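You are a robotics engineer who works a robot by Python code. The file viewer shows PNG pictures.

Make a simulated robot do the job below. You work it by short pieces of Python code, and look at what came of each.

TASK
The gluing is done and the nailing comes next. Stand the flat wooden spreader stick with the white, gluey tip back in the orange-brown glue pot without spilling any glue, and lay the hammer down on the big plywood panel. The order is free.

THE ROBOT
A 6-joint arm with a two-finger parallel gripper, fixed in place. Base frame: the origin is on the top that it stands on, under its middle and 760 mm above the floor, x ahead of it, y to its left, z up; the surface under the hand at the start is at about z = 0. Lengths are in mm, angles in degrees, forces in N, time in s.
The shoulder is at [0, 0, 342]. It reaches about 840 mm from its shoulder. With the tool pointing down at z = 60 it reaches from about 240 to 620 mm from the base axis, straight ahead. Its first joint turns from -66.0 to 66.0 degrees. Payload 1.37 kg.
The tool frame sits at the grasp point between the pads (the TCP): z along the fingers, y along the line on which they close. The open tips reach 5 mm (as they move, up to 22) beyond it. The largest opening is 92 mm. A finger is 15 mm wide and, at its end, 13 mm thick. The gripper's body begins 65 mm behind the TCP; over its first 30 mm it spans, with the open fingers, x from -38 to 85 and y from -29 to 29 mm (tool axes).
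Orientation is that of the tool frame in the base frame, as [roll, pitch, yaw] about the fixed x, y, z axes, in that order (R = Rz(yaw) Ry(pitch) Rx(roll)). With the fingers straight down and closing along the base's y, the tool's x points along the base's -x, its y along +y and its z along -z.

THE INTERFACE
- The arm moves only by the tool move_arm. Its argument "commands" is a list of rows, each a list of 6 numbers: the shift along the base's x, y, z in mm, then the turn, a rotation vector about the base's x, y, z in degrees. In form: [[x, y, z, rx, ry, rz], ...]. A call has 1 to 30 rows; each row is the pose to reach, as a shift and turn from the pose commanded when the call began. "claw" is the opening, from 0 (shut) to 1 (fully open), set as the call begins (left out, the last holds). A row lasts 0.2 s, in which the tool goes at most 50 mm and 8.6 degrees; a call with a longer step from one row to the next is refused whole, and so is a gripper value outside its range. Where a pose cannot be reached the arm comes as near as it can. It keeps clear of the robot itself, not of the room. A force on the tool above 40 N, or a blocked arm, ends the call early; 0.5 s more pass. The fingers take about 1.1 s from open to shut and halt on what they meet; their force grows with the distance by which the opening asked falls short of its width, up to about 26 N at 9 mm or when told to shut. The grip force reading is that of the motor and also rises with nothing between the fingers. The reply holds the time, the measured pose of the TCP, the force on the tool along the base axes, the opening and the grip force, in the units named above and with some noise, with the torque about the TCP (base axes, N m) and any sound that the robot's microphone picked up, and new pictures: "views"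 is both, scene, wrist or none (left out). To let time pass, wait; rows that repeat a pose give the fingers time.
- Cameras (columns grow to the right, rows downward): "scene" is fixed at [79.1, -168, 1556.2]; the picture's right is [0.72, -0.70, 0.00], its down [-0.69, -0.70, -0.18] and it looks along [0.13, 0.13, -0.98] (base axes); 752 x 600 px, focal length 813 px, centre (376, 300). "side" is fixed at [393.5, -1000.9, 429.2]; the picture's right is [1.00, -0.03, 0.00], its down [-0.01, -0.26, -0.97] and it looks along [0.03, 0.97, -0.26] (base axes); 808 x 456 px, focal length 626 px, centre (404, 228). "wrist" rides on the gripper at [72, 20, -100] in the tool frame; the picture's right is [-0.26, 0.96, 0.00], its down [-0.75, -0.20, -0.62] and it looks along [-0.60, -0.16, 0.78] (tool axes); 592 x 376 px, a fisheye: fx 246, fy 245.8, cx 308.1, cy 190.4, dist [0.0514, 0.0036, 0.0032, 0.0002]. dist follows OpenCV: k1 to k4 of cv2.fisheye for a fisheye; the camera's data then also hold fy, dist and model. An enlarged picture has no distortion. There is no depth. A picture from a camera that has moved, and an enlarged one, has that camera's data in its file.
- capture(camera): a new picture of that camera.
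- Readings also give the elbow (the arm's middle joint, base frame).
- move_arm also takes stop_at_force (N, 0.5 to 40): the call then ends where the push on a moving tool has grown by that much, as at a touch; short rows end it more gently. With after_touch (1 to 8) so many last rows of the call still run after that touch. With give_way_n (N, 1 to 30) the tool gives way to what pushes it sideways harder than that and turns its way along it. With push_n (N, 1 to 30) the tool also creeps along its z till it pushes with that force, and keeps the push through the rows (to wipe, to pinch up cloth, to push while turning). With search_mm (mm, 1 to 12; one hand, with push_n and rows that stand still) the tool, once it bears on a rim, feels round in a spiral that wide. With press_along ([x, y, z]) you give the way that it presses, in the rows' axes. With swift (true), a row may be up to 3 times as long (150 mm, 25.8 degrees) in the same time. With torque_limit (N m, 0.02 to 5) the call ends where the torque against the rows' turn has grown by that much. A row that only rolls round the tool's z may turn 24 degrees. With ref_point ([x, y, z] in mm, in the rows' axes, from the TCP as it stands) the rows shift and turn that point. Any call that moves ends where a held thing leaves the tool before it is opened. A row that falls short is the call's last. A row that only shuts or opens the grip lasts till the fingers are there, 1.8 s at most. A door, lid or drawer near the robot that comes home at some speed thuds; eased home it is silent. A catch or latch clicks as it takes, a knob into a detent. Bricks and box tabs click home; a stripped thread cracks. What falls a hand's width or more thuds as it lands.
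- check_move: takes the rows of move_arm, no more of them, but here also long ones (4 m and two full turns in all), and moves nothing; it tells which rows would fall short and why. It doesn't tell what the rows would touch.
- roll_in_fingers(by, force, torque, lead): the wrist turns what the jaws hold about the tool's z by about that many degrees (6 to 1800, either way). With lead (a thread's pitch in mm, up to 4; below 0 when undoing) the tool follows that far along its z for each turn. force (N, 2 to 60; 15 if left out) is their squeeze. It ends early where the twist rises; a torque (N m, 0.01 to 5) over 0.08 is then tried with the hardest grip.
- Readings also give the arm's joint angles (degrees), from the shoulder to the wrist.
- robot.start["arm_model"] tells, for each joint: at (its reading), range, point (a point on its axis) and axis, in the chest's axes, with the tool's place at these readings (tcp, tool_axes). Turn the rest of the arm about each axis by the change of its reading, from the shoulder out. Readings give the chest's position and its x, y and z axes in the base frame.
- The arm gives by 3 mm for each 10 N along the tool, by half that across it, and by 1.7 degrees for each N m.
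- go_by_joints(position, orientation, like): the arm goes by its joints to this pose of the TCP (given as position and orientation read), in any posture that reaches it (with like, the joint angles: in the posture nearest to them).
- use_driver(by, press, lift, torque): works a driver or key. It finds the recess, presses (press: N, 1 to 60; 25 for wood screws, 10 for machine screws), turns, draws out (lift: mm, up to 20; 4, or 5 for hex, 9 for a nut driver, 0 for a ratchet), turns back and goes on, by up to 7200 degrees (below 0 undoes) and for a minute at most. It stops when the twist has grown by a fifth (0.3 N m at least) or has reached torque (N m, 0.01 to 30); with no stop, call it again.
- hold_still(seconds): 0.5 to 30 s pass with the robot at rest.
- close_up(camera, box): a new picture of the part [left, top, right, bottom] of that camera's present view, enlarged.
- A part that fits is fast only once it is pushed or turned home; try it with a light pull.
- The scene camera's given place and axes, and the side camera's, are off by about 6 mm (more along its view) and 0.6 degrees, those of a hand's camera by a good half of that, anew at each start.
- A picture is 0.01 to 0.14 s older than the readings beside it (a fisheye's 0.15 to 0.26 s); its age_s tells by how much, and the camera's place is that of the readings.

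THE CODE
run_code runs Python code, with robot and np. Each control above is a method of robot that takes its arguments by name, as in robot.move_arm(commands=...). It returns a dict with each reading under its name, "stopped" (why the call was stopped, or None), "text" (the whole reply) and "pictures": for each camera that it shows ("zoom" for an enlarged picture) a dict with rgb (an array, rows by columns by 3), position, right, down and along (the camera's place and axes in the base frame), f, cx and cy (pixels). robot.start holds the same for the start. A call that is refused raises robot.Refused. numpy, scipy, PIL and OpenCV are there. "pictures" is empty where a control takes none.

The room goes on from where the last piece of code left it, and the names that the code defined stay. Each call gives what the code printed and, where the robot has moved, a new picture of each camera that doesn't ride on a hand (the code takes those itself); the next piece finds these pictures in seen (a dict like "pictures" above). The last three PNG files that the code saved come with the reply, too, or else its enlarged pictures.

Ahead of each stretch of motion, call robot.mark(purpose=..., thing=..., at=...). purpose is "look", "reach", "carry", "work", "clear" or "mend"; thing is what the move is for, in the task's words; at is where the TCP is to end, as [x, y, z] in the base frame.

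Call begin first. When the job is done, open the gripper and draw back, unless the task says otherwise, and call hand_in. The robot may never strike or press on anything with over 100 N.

Request:
begin()

```text
The code runs in /workdir/runs/start0.
clock: 0.0
position: [489.0, -48.3, 372.0]
orientation: [179.9, 0.2, -179.9]
force: [0.4, 0.7, -0.3]
moment: [0.02, 0.01, 0.0]
width: 91.6
grasp_force: 0.1
joint angles: [5.6, 31.8, 0.0, 77.6, 0.1, 70.4, -5.7]
elbow: [213.4, -20.6, 631.5]
chest position: [-0.0, 0.1, 342.2]
chest axes: [[1.0, 0.0, 0.0], [0.0, 1.0, 0.0], [0.0, 0.0, 1.0]]
at 0 s; pictures: scene, side
```

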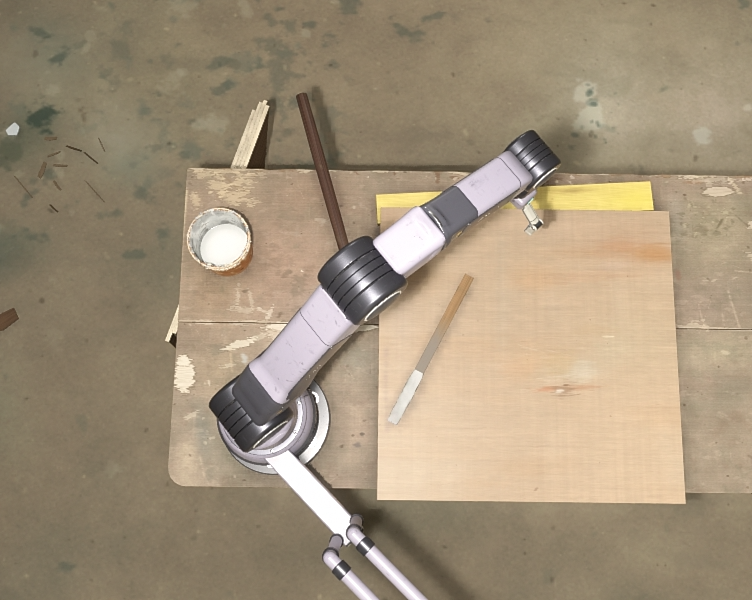

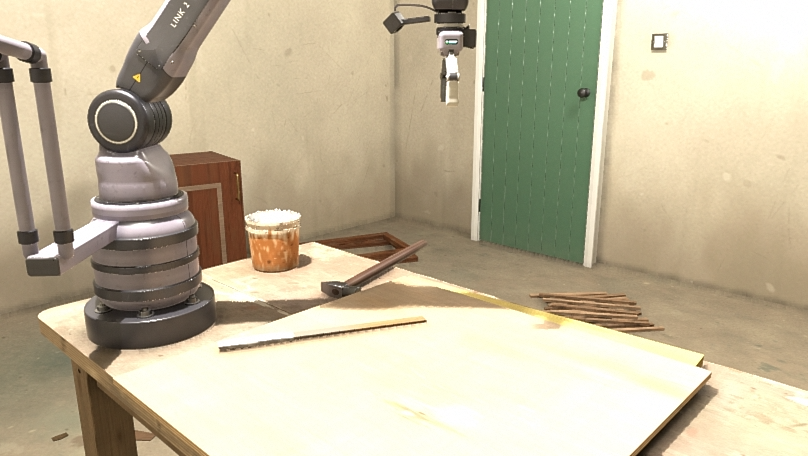

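```python
from PIL import Image
import json
print(robot.start.keys())
print(robot.start['arm_model'])
for k,v in robot.start['pictures'].items():
    print(k,{a:b for a,b in v.items() if a!='rgb'})
def sv(p,name): Image.fromarray(p['rgb']).save(name)
z1=robot.close_up(camera='scene',box=[360,250,510,440])['pictures']['zoom']; sv(z1,'a.png')
z2=robot.close_up(camera='side',box=[200,190,460,370])['pictures']['zoom']; sv(z2,'b.png')
w=robot.capture(camera='wrist')['pictures']; print(w.keys()); w0=w['wrist']; sv(w0,'c.png')
print({a:b for a,b in w0.items() if a!='rgb'})
print({a:b for a,b in z1.items() if a!='rgb'}, z1['rgb'].shape)
```

```text
dict_keys(['stopped', 'text', 'clock', 'position', 'orientation', 'force', 'moment', 'width', 'grasp_force', 'joint angles', 'elbow', 'chest position', 'chest axes', 'pictures', 'arm_model'])
{'at': [5.59, 31.78, 0.0, 77.64, 0.09, 70.42, -5.68], 'range': [[-64.0, 64.0], [-84.0, 118.0], [0.0, 0.0], [2.0, 147.0], [-164.0, 164.0], [-115.0, 115.0], [-172.0, 172.0]], 'point': [[0.0, 0.0, -122.0], [0.0, 0.0, 0.0], [56.4, -5.5, 91.4], [213.7, -20.9, 288.6], [308.3, -30.2, 287.4], [488.1, -47.8, 223.7], [488.2, -47.7, 155.7]], 'axis': [[0.0, 0.0, -1.0], [0.0975, 0.9952, 0.0], [0.0, 0.0, 0.0], [0.0975, 0.9952, 0.0], [0.9386, -0.0919, -0.3326], [0.098, 0.9952, 0.0015], [0.0028, 0.0013, -1.0]], 'slides': [False, False, False, False, False, False, False], 'tcp': [488.6, -47.5, 29.7], 'tool_axes': [[-1.0, -0.001, -0.0028], [-0.001, 1.0, 0.0013], [0.0028, 0.0013, -1.0]]}
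scene {'position': array([  79.1, -168. , 1556.2]), 'right': array([ 0.7169, -0.6971,  0.    ]), 'down': array([-0.6853, -0.7047, -0.1838]), 'along': array([ 0.1281,  0.1318, -0.983 ]), 'f': 812.6, 'cx': 376.0, 'cy': 300.0, 'age_s': 0.096}
wrist {'position': array([416. , -27.9, 471.2]), 'right': array([0.2614, 0.9652, 0.002 ]), 'down': array([ 0.7515, -0.2048,  0.6272]), 'along': array([ 0.6058, -0.1625, -0.7788]), 'f': 246.0, 'cx': 308.1, 'cy': 190.4, 'fy': 245.8, 'dist': array([0.0514, 0.0036, 0.0032, 0.0002]), 'model': 'fisheye', 'age_s': 0.193}
side {'position': array([  393.5, -1000.9,   429.2]), 'right': array([ 0.9995, -0.0302,  0.    ]), 'down': array([-0.0078, -0.2569, -0.9664]), 'along': array([ 0.0292,  0.966 , -0.257 ]), 'f': 626.4, 'cx': 404.0, 'cy': 228.0, 'age_s': 0.075}
dict_keys(['wrist'])
{'position': array([416. , -27.9, 471.2]), 'right': array([0.2614, 0.9652, 0.002 ]), 'down': array([ 0.7515, -0.2048,  0.6272]), 'along': array([ 0.6058, -0.1625, -0.7788]), 'f': 246.0, 'cx': 308.1, 'cy': 190.4, 'fy': 245.8, 'dist': array([0.0514, 0.0036, 0.0032, 0.0002]), 'model': 'fisheye', 'age_s': 0.193}
{'position': array([  79.1, -168. , 1556.2]), 'right': array([ 0.7169, -0.6971,  0.    ]), 'down': array([-0.6853, -0.7047, -0.1838]), 'along': array([ 0.1281,  0.1318, -0.983 ]), 'f': 2566.1, 'cx': 189.7, 'cy': 157.9, 'age_s': 0.096} (600, 752, 3)
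at 0 s; pictures: a.png, b.png, c.png
```

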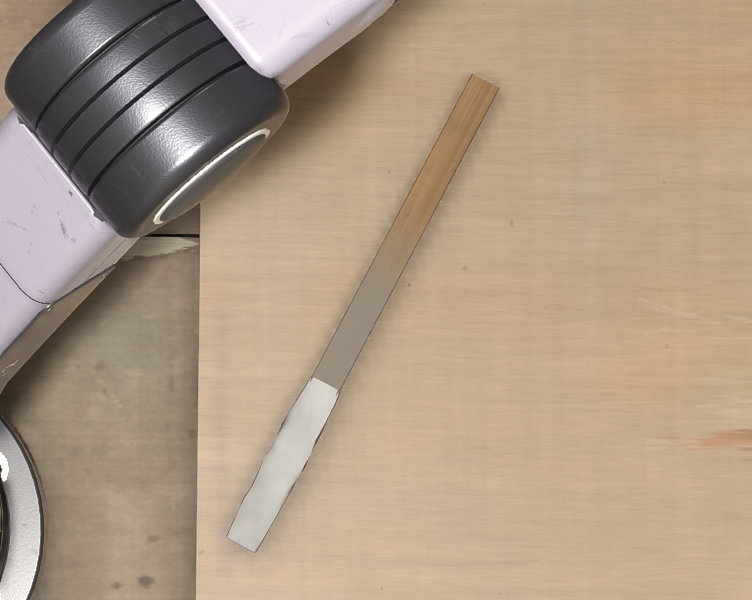

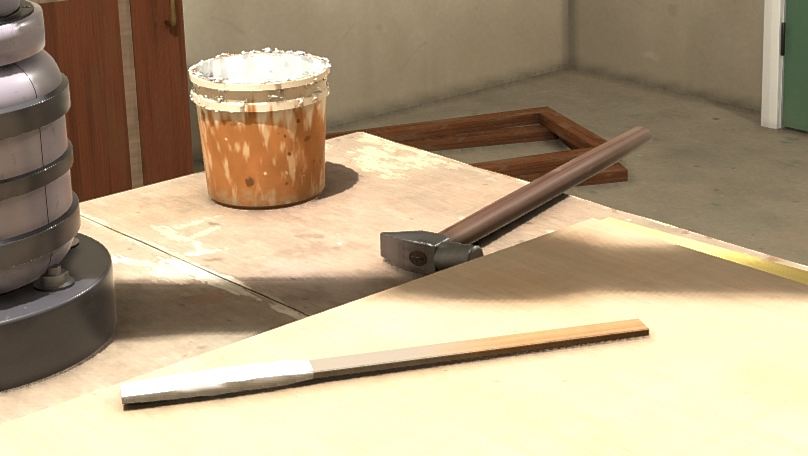

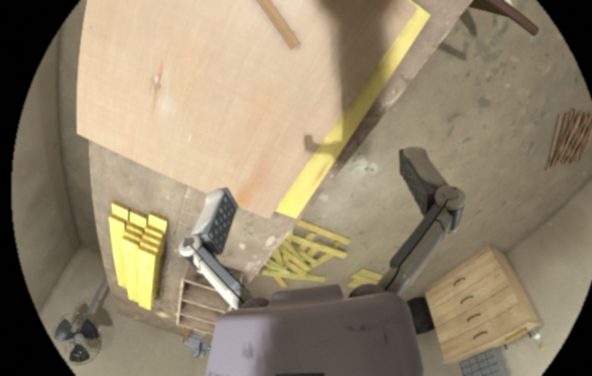

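```python
import cv2
def ray(p,u,v):
    if p.get('model')=='fisheye':
        K=np.array([[p['f'],0,p['cx']],[0,p['fy'],p['cy']],[0,0,1.]])
        xy=cv2.fisheye.undistortPoints(np.array([[[u,v]]],float),K,np.array(p['dist']).reshape(4,1))[0,0]
    else: xy=[(u-p['cx'])/p['f'],(v-p['cy'])/p['f']]
    d=np.array(p['along'])+xy[0]*np.array(p['right'])+xy[1]*np.array(p['down'])
    return np.array(p['position'],float),d/np.linalg.norm(d)
def onz(p,u,v,z):
    o,d=ray(p,u,v); return o+d*(z-o[2])/d[2]
def tri(*obs):
    A=np.zeros((3,3));b=np.zeros(3);rs=[ray(*x) for x in obs]
    for o,d in rs:
        M=np.eye(3)-np.outer(d,d);A+=M;b+=M@o
    X=np.linalg.solve(A,b)
    return X.round(1),[round(float(np.linalg.norm(np.cross(X-o,d))),1) for o,d in rs]
def proj(p,X):
    X=np.array(X,float)-p['position']; c=np.array([X@p['right'],X@p['down'],X@p['along']])
    if p.get('model')=='fisheye':
        K=np.array([[p['f'],0,p['cx']],[0,p['fy'],p['cy']],[0,0,1.]])
        return cv2.fisheye.projectPoints(c.reshape(1,1,3),np.zeros(3),np.zeros(3),K,np.array(p['dist']).reshape(4,1))[0][0,0]
    return np.array([p['cx']+p['f']*c[0]/c[2],p['cy']+p['f']*c[1]/c[2]])
def cu(cam,box,name):
    z=robot.close_up(camera=cam,box=box)['pictures']['zoom']; sv(z,name); return z
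S0=robot.start['pictures']['scene'];D0=robot.start['pictures']['side']
print('stick handle end near',tri((z1,499,88),(z2,649,328)))
print('stick handle end far',tri((z1,472,73),(z2,640,319)))
print('tip near',tri((z1,255,552),(z2,123,398)))
print('tip far',tri((z1,227,537),(z2,122,385)))
print('hammer end',tri((S0,302,94),(z2,646,133)))
print('panel corner',tri((S0,668,211),(D0,711,373)))
z3=cu('scene',[165,185,285,285],'a.png')
z4=cu('side',[230,195,320,285],'b.png')
z5=cu('side',[305,230,440,310],'c.png')
```

```text
stick handle end near (array([451.6, -62.8,  24.7]), [7.2, 7.2])
stick handle end far (array([446.9, -44.5,  23.2]), [7.2, 7.2])
tip near (array([ 145.5, -157.9,   27.2]), [4.4, 4.4])
tip far (array([ 140.1, -140. ,   26.9]), [4.7, 4.7])
hammer end (array([480.7, 453. ,   3.4]), [9.1, 9.1])
panel corner (array([ 826.8, -237.2,   14.9]), [9.5, 9.5])
at 0 s; pictures: a.png, b.png, c.png
```

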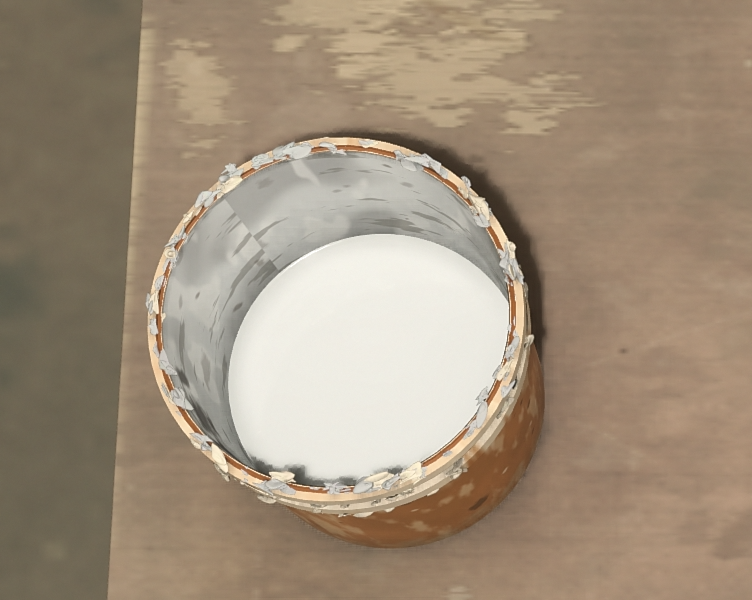

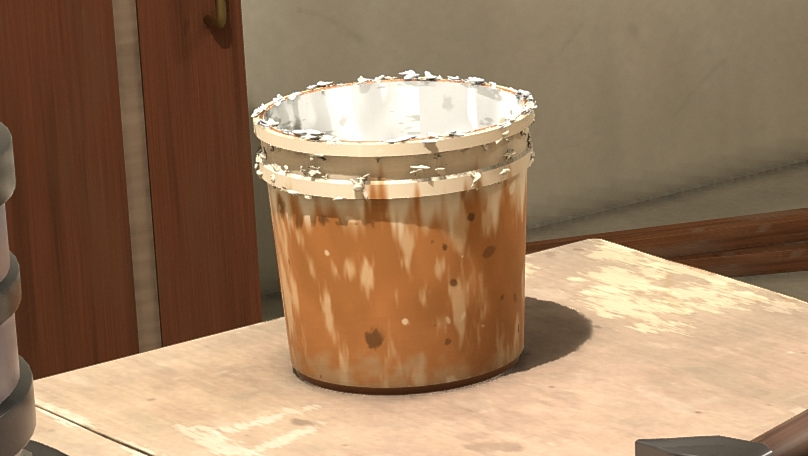

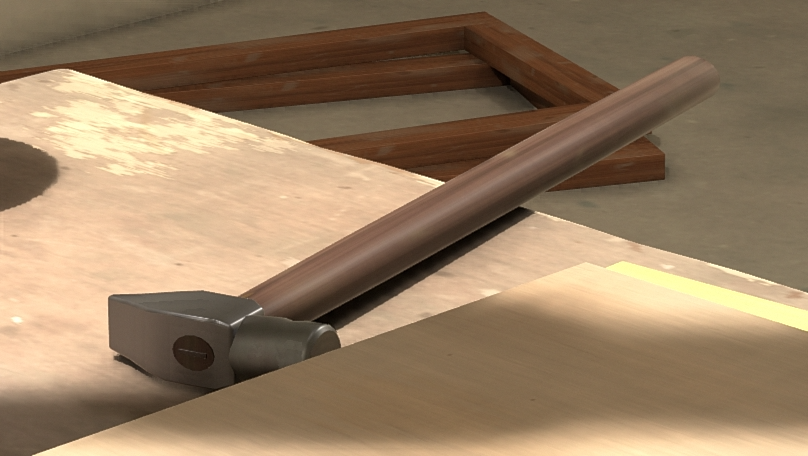

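```python
print('rim centre',tri((z3,338,320),(z4,393,111)))
print('table corner',tri((S0,188,168),(z4,597,238)))
print('panel corner far',onz(z5,585,263,20))
for zz in (100,110,120):
    print(zz,np.linalg.norm(onz(z3,148,320,zz)-onz(z3,528,320,zz)))
z6=cu('scene',[490,170,580,250],'a.png')
z7=cu('side',[380,0,500,115],'b.png')
z8=cu('scene',[200,365,350,490],'c.png')
```

```text
rim centre (array([146.1, 312.6, 105.8]), [5.3, 5.3])
table corner (array([206.2, 501.4,  -5.9]), [6.6, 6.6])
panel corner far [429.34766223 167.95321558  20.        ]
100 117.1133926578974
110 116.30915290609202
120 115.5049131542867
at 0 s; pictures: a.png, b.png, c.png
```

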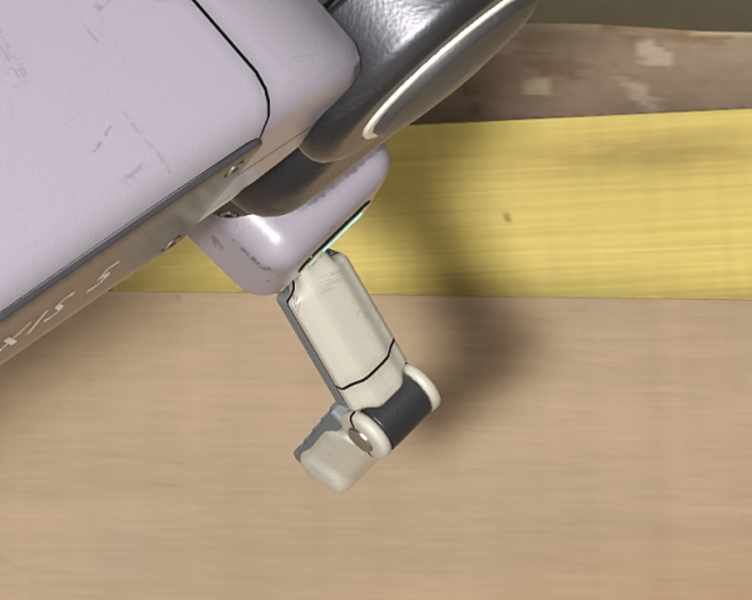

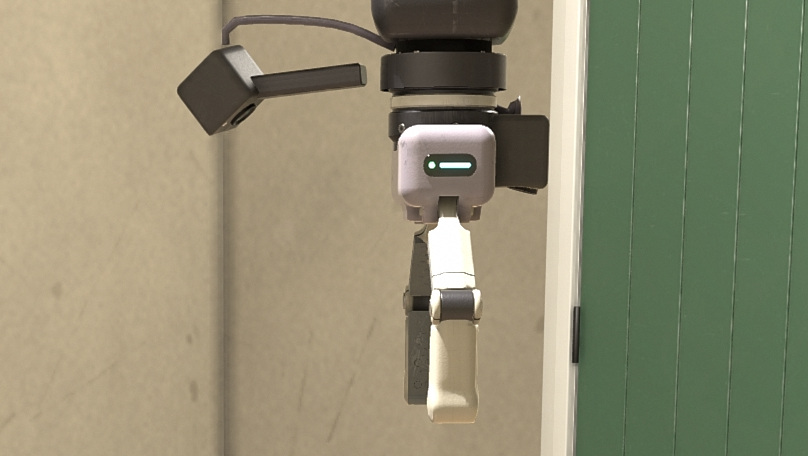

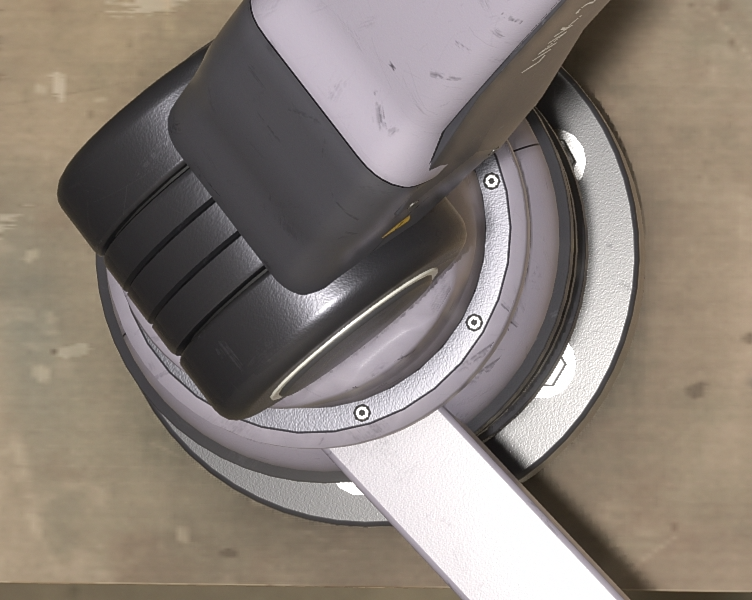

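```python
print('finger -y tip pred scene',proj(z6,[489,-48.3-46,367]),proj(z6,[489,-48.3-59,367]))
print('finger tips pred side',proj(z7,[489,-48.3-56,367]),proj(z7,[489,-48.3+46,367]))
def circ(P):
    P=np.array(P)[:,:2];A=np.c_[2*P,np.ones(len(P))];s=np.linalg.lstsq(A,(P**2).sum(1),rcond=None)[0]
    return s[:2].round(1),round(np.sqrt(s[2]+s[0]**2+s[1]**2),1)
basepts=[(563,69),(610,128),(638,240),(621,350),(580,428),(527,479),(380,526),(280,512),(200,463)]
print(circ([onz(z8,u,v,45) for u,v in basepts]))
z9=cu('side',[70,260,230,360],'a.png')
z10=cu('side',[620,320,760,410],'b.png')
z11=cu('scene',[610,160,710,240],'c.png')
```

```text
finger -y tip pred scene [383.78765165 409.38073024] [430.38149519 454.003379  ]
finger tips pred side [453.22957927 424.18051501] [426.21917919 406.08024944]
(array([-12.3,   4.7]), np.float64(101.2))
at 0 s; pictures: a.png, b.png, c.png
```

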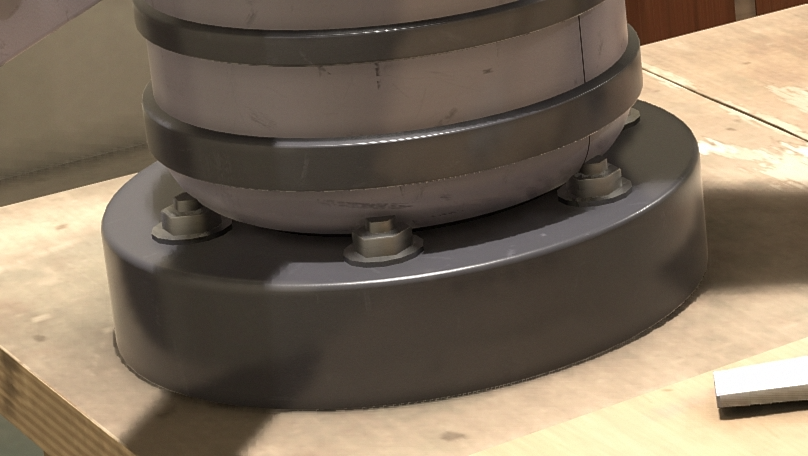

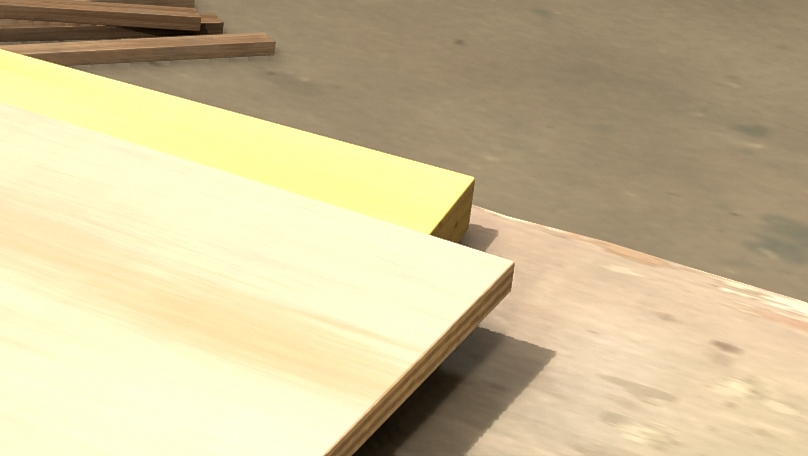

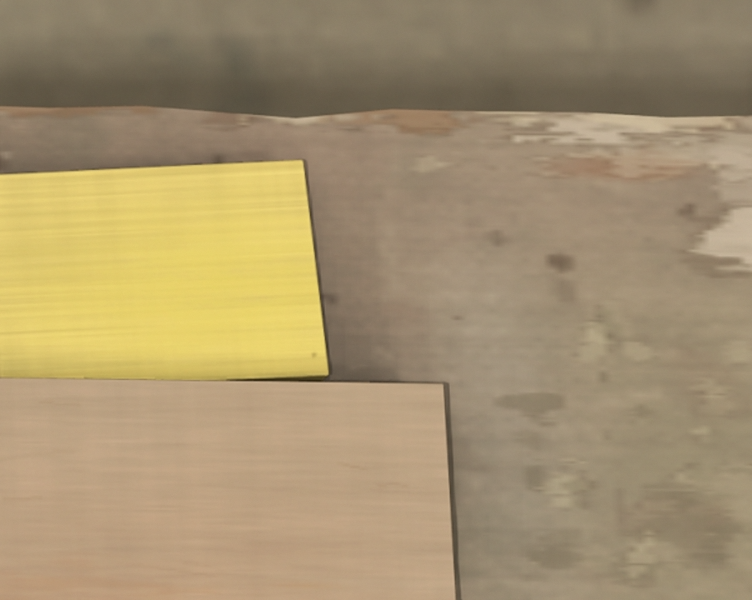

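```python
w1=cu('wrist',[230,0,350,80],'a.png')
w2=cu('wrist',[230,170,350,250],'b.png')
w3=cu('wrist',[390,0,560,100],'c.png')
print({a:b for a,b in w1.items() if a!='rgb'}, w1['rgb'].shape)
```

```text
{'position': array([416. , -27.9, 471.2]), 'right': array([0.2614, 0.9652, 0.002 ]), 'down': array([ 0.7515, -0.2048,  0.6272]), 'along': array([ 0.6058, -0.1625, -0.7788]), 'f': 979.3, 'cx': 388.6, 'cy': 1003.5, 'age_s': 0.193} (592, 592, 3)
at 0 s; pictures: a.png, b.png, c.png
```

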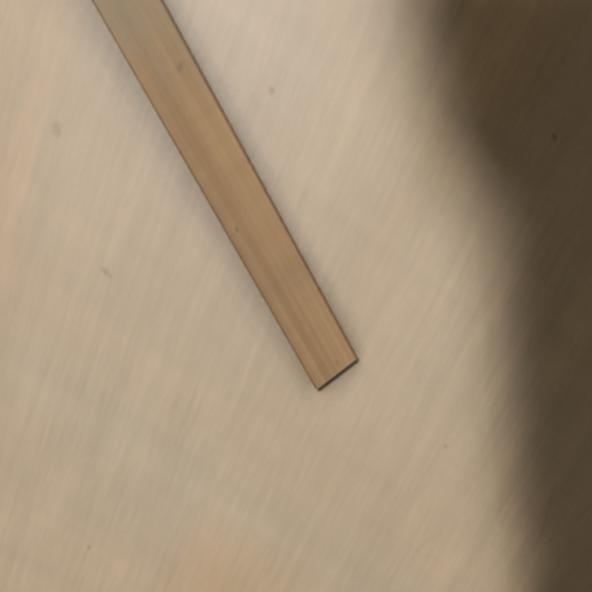

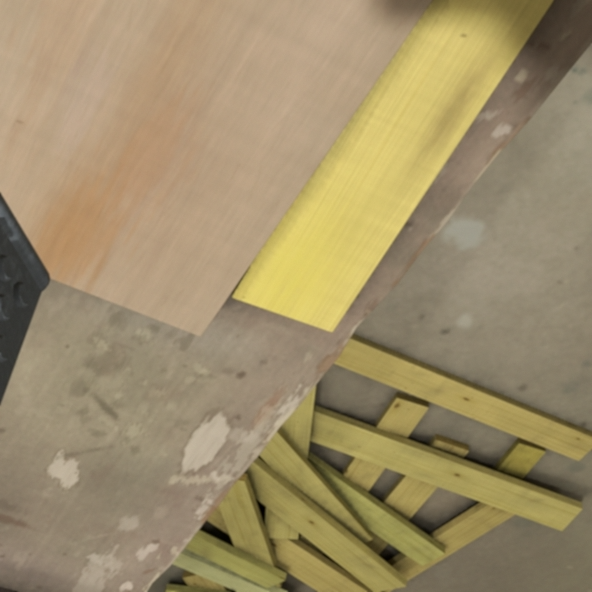

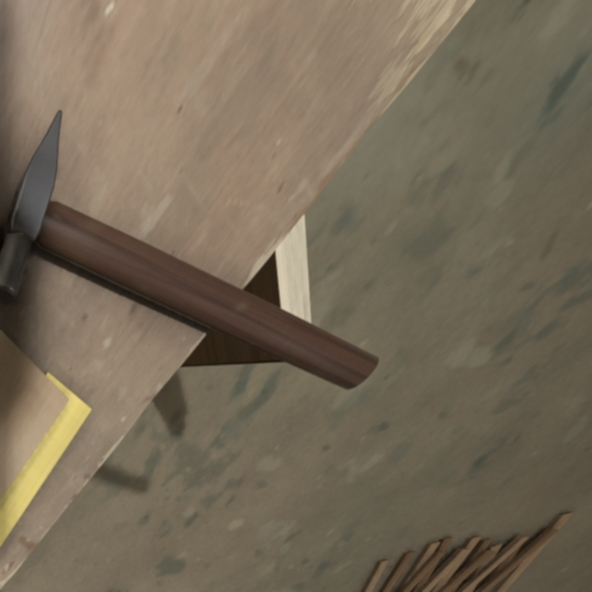

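```python
from scipy.spatial.transform import Rotation as Ro, Slerp
from scipy.optimize import least_squares
def kind(p):
    if np.allclose(p['position'],S0['position']): return 0
    if np.allclose(p['position'],D0['position']): return 1
    return 2
CAL=np.zeros(18)
def fix(p,cal=None):
    cal=CAL if cal is None else cal
    k=kind(p);c=cal[6*k:6*k+6]
    M=np.c_[p['right'],p['down'],p['along']]
    q=dict(p);q['position']=np.array(p['position'])+M@c[:3]
    M=M@Ro.from_rotvec(np.radians(c[3:])).as_matrix()
    q['right'],q['down'],q['along']=M.T
    return q
OBS={'hn':[(z1,499,88),(z2,649,328),(w1,318,388)],
'hf':[(z1,472,73),(z2,640,319),(w1,357,358)],
'tn':[(z1,255,552),(z9,716,396)],
'tf':[(z1,227,537),(z9,714,372)],
'pc':[(z11,444,383),(z10,514,263),(w2,201,336)],
'yc':[(z11,303,161),(z10,474,178),(w2,333,331)],
'yc2':[(z11,328,375),(w2,233,297)],
'yc3':[(z5,622,261),(w3,91,409),(S0,377,195)],
'spot':[(z11,559,262),(z10,725,347)],
'tc':[(S0,188,168.5),(z4,597,238)],
'hend':[(S0,302,94.5),(z5,703,73),(w3,365,374)],
'rim':[(z3,338,320),(z4,393,111)]}
ZK={'spot':0,'tc':0}
KNOWN=[(z7,453,423,[489,-104,367],1),(z7,424,405,[489,-2.3,367],1),(z6,295,455,[481.5,-94.3,367],1.5)]
sidebase=[(113,340),(135,374),(200,400),(320,411),(450,399),(560,372),(650,335),(700,295)]
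def perp(p,u,v,X):
    o,d=ray(p,u,v);return np.cross(np.array(X)-o,d)
def bundle():
    global CAL,PT
    names=list(OBS)
    x0=np.r_[CAL,100,np.concatenate([tri(*OBS[n])[0] for n in names])]
    sig=np.array([4,4,8,.4,.4,.4]*2+[2,2,3,.25,.25,.25])
    def res(x):
        cal=x[:18];R=x[18];r=[cal/sig]
        for i,n in enumerate(names):
            X=x[19+3*i:22+3*i]
            for p,u,v in OBS[n]:
                s=0.7 if p['f']>900 else 1.5
                if kind(p)==2: s=0.7
                r.append(perp(fix(p,cal),u,v,X)/s)
            if n in ZK:r.append([(X[2]-ZK[n])/0.7])
        for p,u,v,X,s in KNOWN:r.append(perp(fix(p,cal),u,v,X)/s)
        a=fix(z9,cal);b=fix(z8,cal)
        r.append([(np.linalg.norm(onz(a,u,v,0)[:2])-R)/1.5 for u,v in sidebase])
        r.append([(np.linalg.norm(onz(b,u,v,42)[:2])-R)/1.5 for u,v in basepts])
        return np.concatenate(r)
    s=least_squares(res,x0,loss='soft_l1');CAL=s.x[:18]
    PT={n:s.x[19+3*i:22+3*i] for i,n in enumerate(names)}
    print(CAL.reshape(3,6).round(2),'R',s.x[18].round(1),'cost',s.cost)
    for n in names:print(n,PT[n].round(1),tri(*[(fix(p),u,v) for p,u,v in OBS[n]])[1])
bundle()
```

```text
[[ 1.17 -0.75 -5.28  0.15  0.48  0.16]
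 [ 1.43 -0.06  4.    0.04 -0.08  0.07]
 [-1.93 -0.14 -0.97 -0.03 -0.04 -0.34]] R 102.3 cost 9.334909560048402
hn [457.5 -70.6  31.1] [0.7, 0.2, 0.6]
hf [452.5 -53.   29.9] [0.4, 0.5, 0.1]
tn [ 152.9 -166.    34.2] [0.2, 0.2]
tf [ 147.5 -148.2   34.1] [0.0, 0.0]
pc [ 829.7 -246.    25.4] [0.4, 0.2, 0.3]
yc [ 853.3 -178.9   16.3] [0.1, 0.1, 0.2]
yc2 [ 813.7 -223.2   17.1] [0.0, 0.0]
yc3 [442.7 182.2  17. ] [0.7, 0.5, 0.4]
spot [ 8.899e+02 -2.462e+02 -2.000e-01] [0.0, 0.0]
tc [213.8 491.1  -0. ] [0.0, 0.0]
hend [486.1 443.3   8.9] [0.5, 0.7, 0.2]
rim [153.8 304.7 110. ] [0.5, 0.5]
at 0 s; pictures: none, as the robot has not moved
```

```python
w4=cu('wrist',[400,0,490,30],'a.png')
z12=cu('side',[315,262,385,304],'b.png')
z13=cu('scene',[250,80,420,260],'c.png')
gl=[(229,385),(245,310),(285,265),(340,240),(395,234),(450,250),(500,293),(240,440)]
for zz in (15,25,35,45): print(zz,circ([onz(fix(z3),u,v,zz) for u,v in gl]))
rimo=[(148,325),(160,255),(205,185),(345,138),(440,165),(528,320),(505,400),(400,492),(335,502),(175,410)]
print('rim outer',circ([onz(fix(z3),u,v,110) for u,v in rimo]))
rimi=[(164,325),(180,255),(225,197),(345,154),(440,183),(509,320),(490,390),(435,455),(315,486),(190,415)]
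print('rim inner',circ([onz(fix(z3),u,v,110) for u,v in rimi]))
print('bottom',circ([onz(fix(z4),u,v,0) for u,v in [(294,372),(320,386),(360,393),(400,394),(450,390),(495,377),(523,355)]]))
```

```text
15 (array([155.2, 313.1]), np.float64(48.4))
25 (array([154.7, 310. ]), np.float64(48.1))
35 (array([154.3, 306.9]), np.float64(47.8))
45 (array([153.8, 303.8]), np.float64(47.5))
rim outer (array([154.6, 305.5]), np.float64(58.1))
rim inner (array([154. , 305.2]), np.float64(52.9))
bottom (array([154. , 307.7]), np.float64(48.5))
at 0 s; pictures: a.png, b.png, c.png
```

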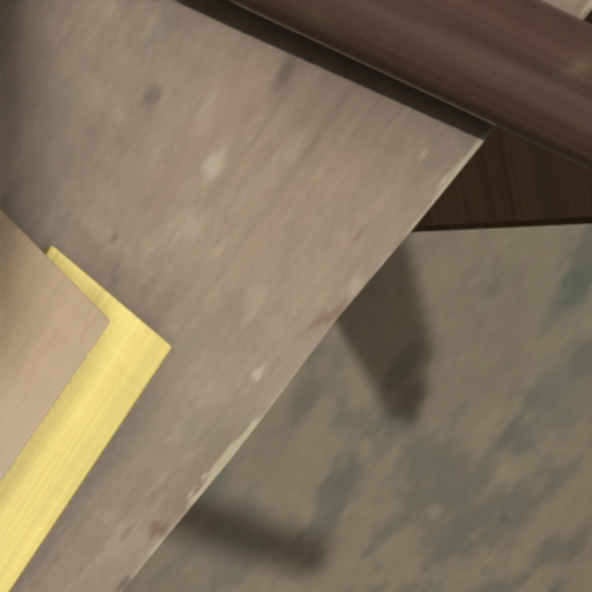

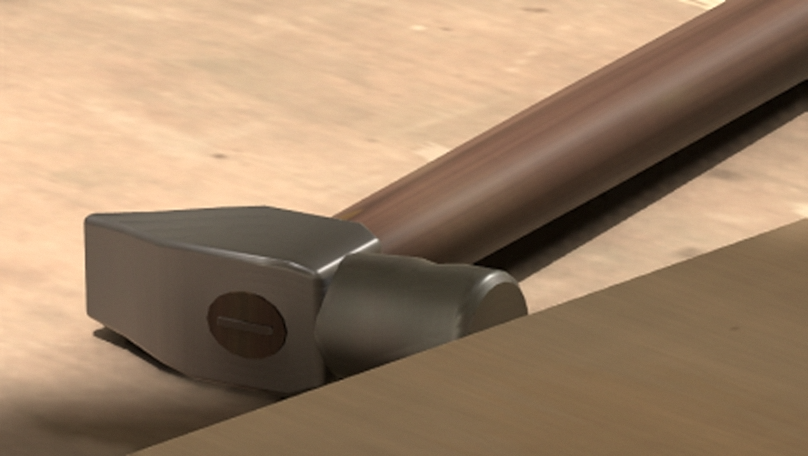

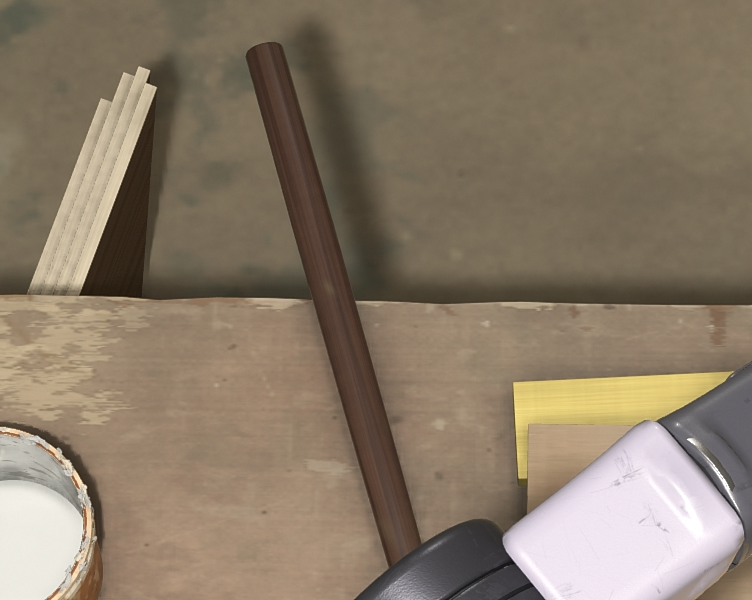

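```python
def T(*obs): return tri(*[(fix(p),u,v) for p,u,v in obs])
def Z(p,u,v,z): return onz(fix(p),u,v,z).round(1)
print('peen top',T((z12,88,215),(w3,60,111)))
print('block corner handle side',T((z12,380,240),(w3,33,240)))
print('eye',Z(z12,247,324,14))
print('face',Z(w3,5,297,14),Z(z12,495,310,14))
print('handle at head',Z(w3,50,201,14),Z(w3,35,243,14))
for u,v in [(388,566),(421,545),(313,299),(354,290),(246,52),(282,44)]: print(Z(z13,u,v,13))
print('head top z', [Z(z12,318,275,zz) for zz in (26,28,30)], Z(z12,312,390,0), Z(z12,380,240,28),Z(z12,265,207,28),Z(z12,170,248,28))
print('panel corners',Z(S0,380,208,26),Z(S0,668,211,26),Z(S0,685,503,26),Z(S0,377,499,26))
print(T((z13,528,424),(w4,110,321),(z5,585,263)))
```

```text
peen top (array([269.1, 139.3,  21.6]), [0.7, 0.7])
block corner handle side (array([321.5, 121.5,  22.8]), [0.7, 0.7])
eye [298.8 104.8  14. ]
face [345.4 101.1  14. ] [341.1 110.2  14. ]
handle at head [304.5 137.   14. ] [322.3 126.   14. ]
[311.6 155.1  13. ]
[334.4 150.7  13. ]
[393.9 305.3  13. ]
[415.4 292.2  13. ]
[473.9 448.4  13. ]
[493.3 436.8  13. ]
head top z [array([311.8,  96. ,  26. ]), array([312.3,  90.6,  28. ]), array([312.7,  85.1,  30. ])] [309.2 109.3   0. ] [321.8 107.5  28. ] [300.8 125.   28. ] [286.  104.7  28. ]
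panel corners [426.6 156.5  26. ] [ 828.3 -244.1   26. ] [ 432.6 -638.9   26. ] [  32.8 -236.5   26. ]
(array([429.1, 157. ,  25.1]), [0.3, 0.9, 0.6])
at 0 s; pictures: none, as the robot has not moved
```

```python
def Rt(az,pitch=0):
    # az: heading of tool -x ; pitch>0: fingers point outward along the heading
    return Ro.from_euler('z',az,degrees=True)*Ro.from_euler('y',-pitch,degrees=True)*Ro.from_euler('xyz',[180,0,180],degrees=True)
CP=np.array([488.8,-47.9,372.0]);CR=Ro.from_euler('xyz',[179.9,0.16,-179.94],degrees=True)
def meas(r): return np.array(r['position'],float),Ro.from_euler('xyz',r['orientation'],degrees=True)
def show(r): print({k:r.get(k) for k in ['stopped','clock','position','orientation','force','moment','width','grasp_force','joint angles']})
def rows_of(poses): return [list(map(float,np.r_[p-CP,(R*CR.inv()).as_rotvec(degrees=True)])) for p,R in poses]
def bez(P,t):
    P=[np.array(p,float) for p in P]
    while len(P)>1:P=[a*(1-t)+b*t for a,b in zip(P,P[1:])]
    return P[0]
def ss(t): t=np.clip(t,0,1);return t*t*(3-2*t)
def timed(f,v=40,w=7,nmin=2):
    ts=np.linspace(0,1,301);ps=[f(t) for t in ts]
    d=np.array([max(np.linalg.norm(b[0]-a[0])/v,np.degrees((b[1]*a[1].inv()).magnitude())/w) for a,b in zip(ps,ps[1:])])+1e-9
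    c=np.r_[0,np.cumsum(d)];L=c[-1]
    n=nmin
    while True:
        k=np.arange(n);sp=np.minimum(1,np.minimum((k+1)/3,(n-k)/3.5))
        if sp.sum()>=L:break
        n+=1
    s=np.cumsum(sp)/sp.sum()*L
    return [f(t) for t in np.interp(s,c,ts)]
def path(pts,R=None,rot=(0,1),**k):
    R=CR if R is None else R
    sl=Slerp([0,1],Ro.concatenate([CR,R]));P=[CP]+list(pts)
    return timed(lambda t:(bez(P,t),sl(float(np.clip((t-rot[0])/(rot[1]-rot[0]),0,1)))),**k)
def run(poses,**k):
    global CP,CR,last
    r=robot.move_arm(commands=rows_of(poses),**k);last=r
    if r['stopped']: CP,CR=meas(r)
    else: CP,CR=np.array(poses[-1][0],float),poses[-1][1]
    print(r['text']);return r
HG=np.array([331,164,25.])
ps=path([[380,120,300],[331,164,200],[331,164,110]],Rt(61.3),rot=(0,.85))
print(len(ps),robot.check_move(commands=rows_of(ps))['text'])
robot.mark(purpose='reach',thing='hammer',at=list(HG))
r=run(ps,claw=0.6,views='wrist')
w5=robot.capture(camera='wrist')['pictures']['wrist'];sv(w5,'a.png')
w6=cu('wrist',[190,20,420,250],'b.png')
z14=cu('side',[290,170,430,310],'c.png')
```

```text
14 every row is in reach
clock: 3.3
position: [330.1, 164.6, 109.2]
orientation: [-179.9, -0.2, -118.7]
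force: [0.9, 0.1, -0.1]
moment: [-0.01, 0.02, 0.01]
width: 54.8
grasp_force: 0.1
joint angles: [-26.5, 45.6, 0.0, 121.6, -0.8, 12.9, -34.0]
elbow: [248.2, 125.5, 572.0]
joints allow a turn about the tool's z of: [210.0, -140.0]
chest position: [-0.0, 0.1, 342.2]
chest axes: [[1.0, 0.0, 0.0], [0.0, 1.0, 0.0], [0.0, 0.0, 1.0]]
at 3 s; pictures: scene, side, a.png, b.png, c.png
```

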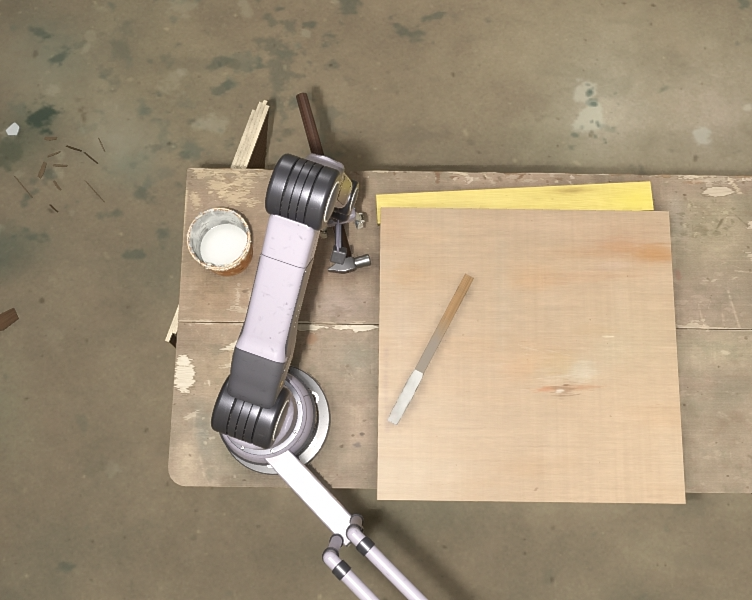

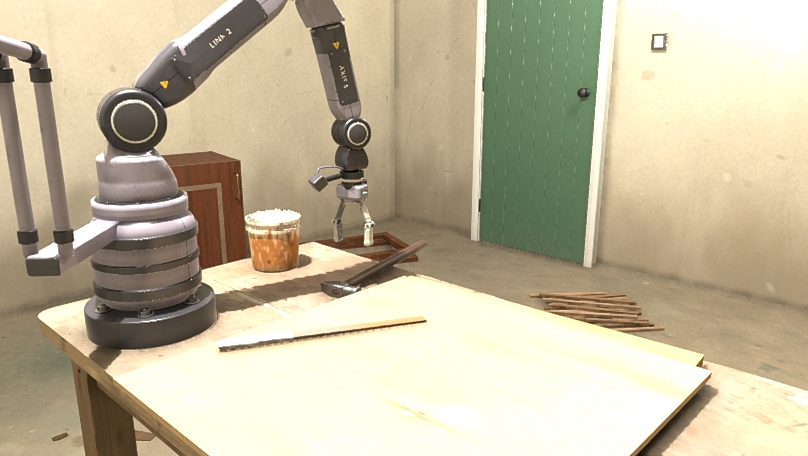

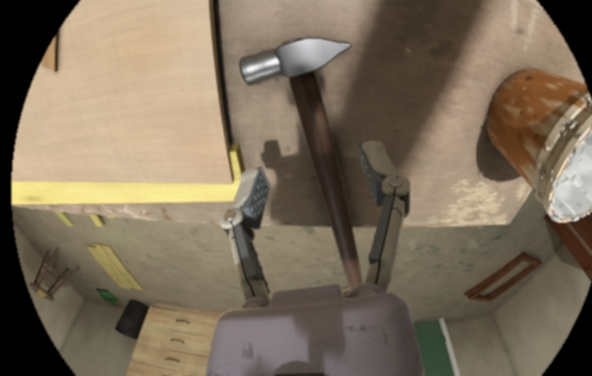

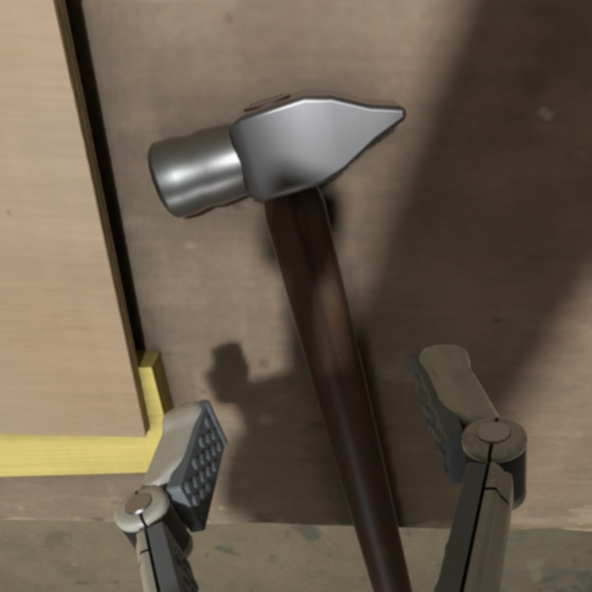

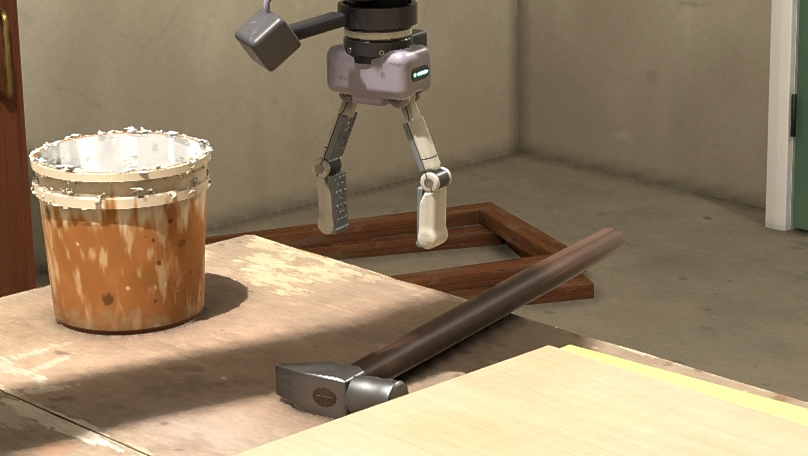

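```python
OBS['pc2']=[(z13,528,424),(w4,110,321),(z5,585,263),(w6,138,436)]
OBS['peen']=[(z12,88,215),(w3,60,111),(w6,405,112)]
OBS['yc4']=[(w4,52,246),(w6,159,351),(z13,517,479)]
bundle()
for u,v in [(265,203),(319,187),(312,380),(360,370),(353,523),(398,523)]:print(Z(w6,u,v,12))
for u,v in [(232,122),(250,196),(300,98),(330,182),(405,112)]:print('head',Z(w6,u,v,24))
for u,v in [(150,148),(175,216)]:print('face',Z(w6,u,v,13))
p,R=meas(last)
for sgn,(u,v) in [(-1,(431,248)),(1,(331,234))]:
    for e in (12,16,20): print(sgn,e,proj(fix(z14),p+R.apply([0,sgn*33,e])).round(0),(u,v))
```

```text
[[ 1.4  -0.61 -5.03  0.16  0.47  0.13]
 [ 1.46  0.1   4.68  0.06 -0.08  0.06]
 [-0.89 -0.29 -1.22 -0.03 -0.08 -0.39]] R 102.1 cost 19.207761225569527
hn [457.5 -70.   31.1] [0.8, 0.3, 0.6]
hf [452.5 -52.4  29.9] [0.4, 0.6, 0.2]
tn [ 153.1 -165.7   34.2] [0.1, 0.1]
tf [ 147.7 -147.8   34.1] [0.1, 0.1]
pc [ 829.8 -245.3   25.4] [0.4, 0.2, 0.3]
yc [ 853.4 -178.2   16.3] [0.1, 0.1, 0.2]
yc2 [ 813.8 -222.5   17.1] [0.0, 0.0]
yc3 [442.7 182.7  17.1] [0.5, 0.4, 0.4]
spot [ 8.900e+02 -2.455e+02 -2.000e-01] [0.0, 0.0]
tc [213.9 491.6   0. ] [0.2, 0.2]
hend [485.9 443.5   9.1] [0.5, 0.9, 0.4]
rim [153.9 305.  110. ] [0.3, 0.3]
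pc2 [429.2 157.1  25.9] [0.9, 0.3, 1.2, 1.6]
peen [268.9 141.4  21. ] [0.6, 1.2, 1.1]
yc4 [404.  142.4   3.5] [1.5, 1.5, 1.1]
[321.5 131.3  12. ]
[303.9 140.9  12. ]
[359.6 196.5  12. ]
[340.7 207.4  12. ]
[406.6 280.3  12. ]
[388.1 297.6  12. ]
head [309.6 107.   24. ]
head [321.1 125.   24. ]
head [290.  117.1  24. ]
head [298.8 140.4  24. ]
head [269.2 141.9  24. ]
face [337.   92.5  13. ]
face [348.3 111.5  13. ]
-1 12 [429. 235.] (431, 248)
-1 16 [429. 242.] (431, 248)
-1 20 [429. 248.] (431, 248)
1 12 [334. 221.] (331, 234)
1 16 [334. 228.] (331, 234)
1 20 [334. 234.] (331, 234)
at 3 s; pictures: none, as the robot has not moved
```

```python
HG=np.array([330.3,164.5,26.5])
robot.mark(purpose='reach',thing='hammer',at=list(HG))
r=run(path([HG],v=25))
if not r['stopped']:
    r=run([(CP,CR)],claw=0.0)
w7=cu('wrist',[190,40,420,270],'a.png')
z15=cu('side',[290,220,440,320],'b.png')
```

```text
clock: 4.9
position: [330.0, 164.5, 28.0]
orientation: [-179.9, -0.2, -118.7]
force: [-0.1, -0.3, -0.2]
moment: [-0.01, -0.01, -0.01]
width: 54.8
grasp_force: 0.0
joint angles: [-26.6, 59.0, 0.0, 117.7, -2.6, 3.4, -32.1]
elbow: [290.7, 144.5, 499.9]
joints allow a turn about the tool's z of: [220.0, -150.0]
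chest position: [-0.0, 0.1, 342.2]
chest axes: [[1.0, 0.0, 0.0], [0.0, 1.0, 0.0], [0.0, 0.0, 1.0]]
clock: 5.8
position: [330.0, 164.5, 28.0]
orientation: [-179.9, -0.2, -118.7]
force: [0.0, 0.2, -0.3]
mean force: [-0.3, 0.03, 0.08]
moment: [0.01, 0.0, 0.02]
width: 23.0
grasp_force: 25.7
joint angles: [-26.5, 59.0, 0.0, 117.7, -2.5, 3.4, -32.1]
elbow: [290.7, 144.5, 499.9]
joints allow a turn about the tool's z of: [220.0, -150.0]
chest position: [-0.0, 0.1, 342.2]
chest axes: [[1.0, 0.0, 0.0], [0.0, 1.0, 0.0], [0.0, 0.0, 1.0]]
at 6 s; pictures: scene, side, a.png, b.png
```

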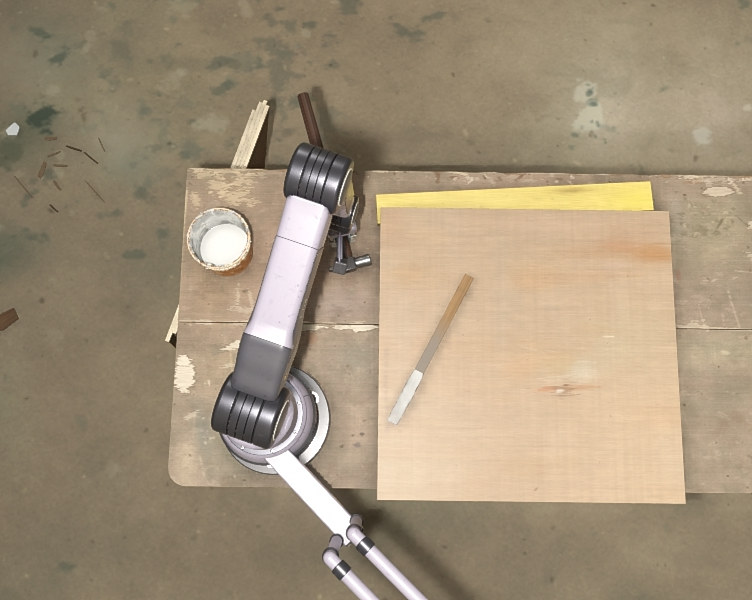

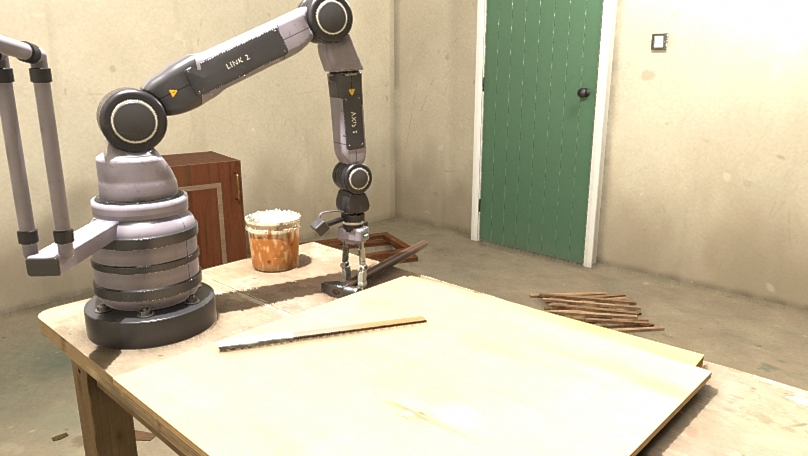

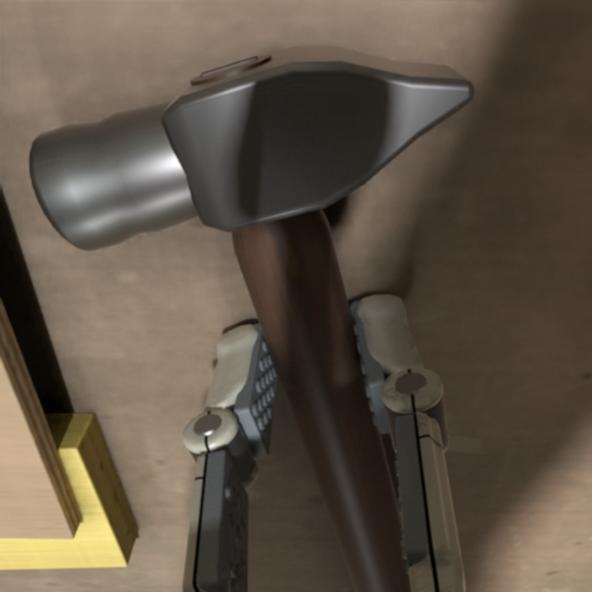

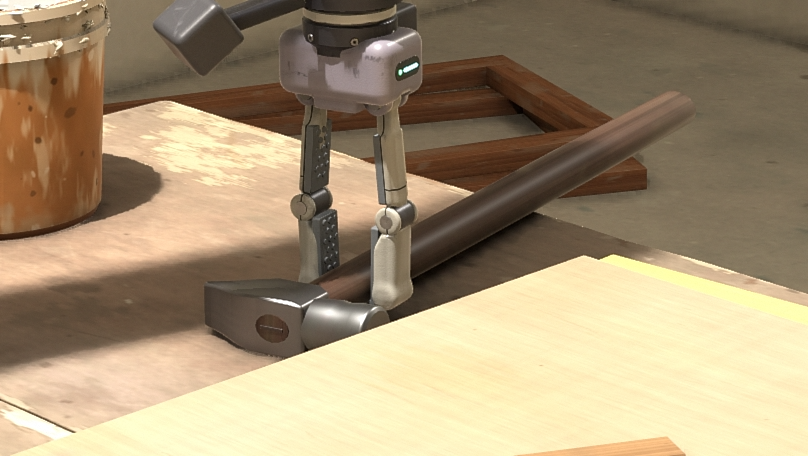

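```python
HP=np.array([395,-255,54.])
robot.mark(purpose='carry',thing='hammer',at=list(HP))
r=run(path([[330.3,164.5,70],[335,158,95]],v=25))
w8=cu('wrist',[190,40,420,270],'a.png')
z16=cu('side',[290,190,450,310],'b.png')
```

```text
clock: 7.4
position: [332.9, 157.4, 94.4]
orientation: [-180.0, -0.2, -118.8]
force: [0.3, 0.9, -4.4]
moment: [0.01, 0.02, 0.04]
width: 23.0
grasp_force: 26.3
joint angles: [-25.2, 48.0, 0.0, 121.1, -0.7, 11.0, -35.3]
elbow: [257.6, 122.1, 560.2]
joints allow a turn about the tool's z of: [210.0, -140.0]
chest position: [-0.0, 0.1, 342.2]
chest axes: [[1.0, 0.0, 0.0], [0.0, 1.0, 0.0], [0.0, 0.0, 1.0]]
at 7 s; pictures: scene, side, a.png, b.png
```

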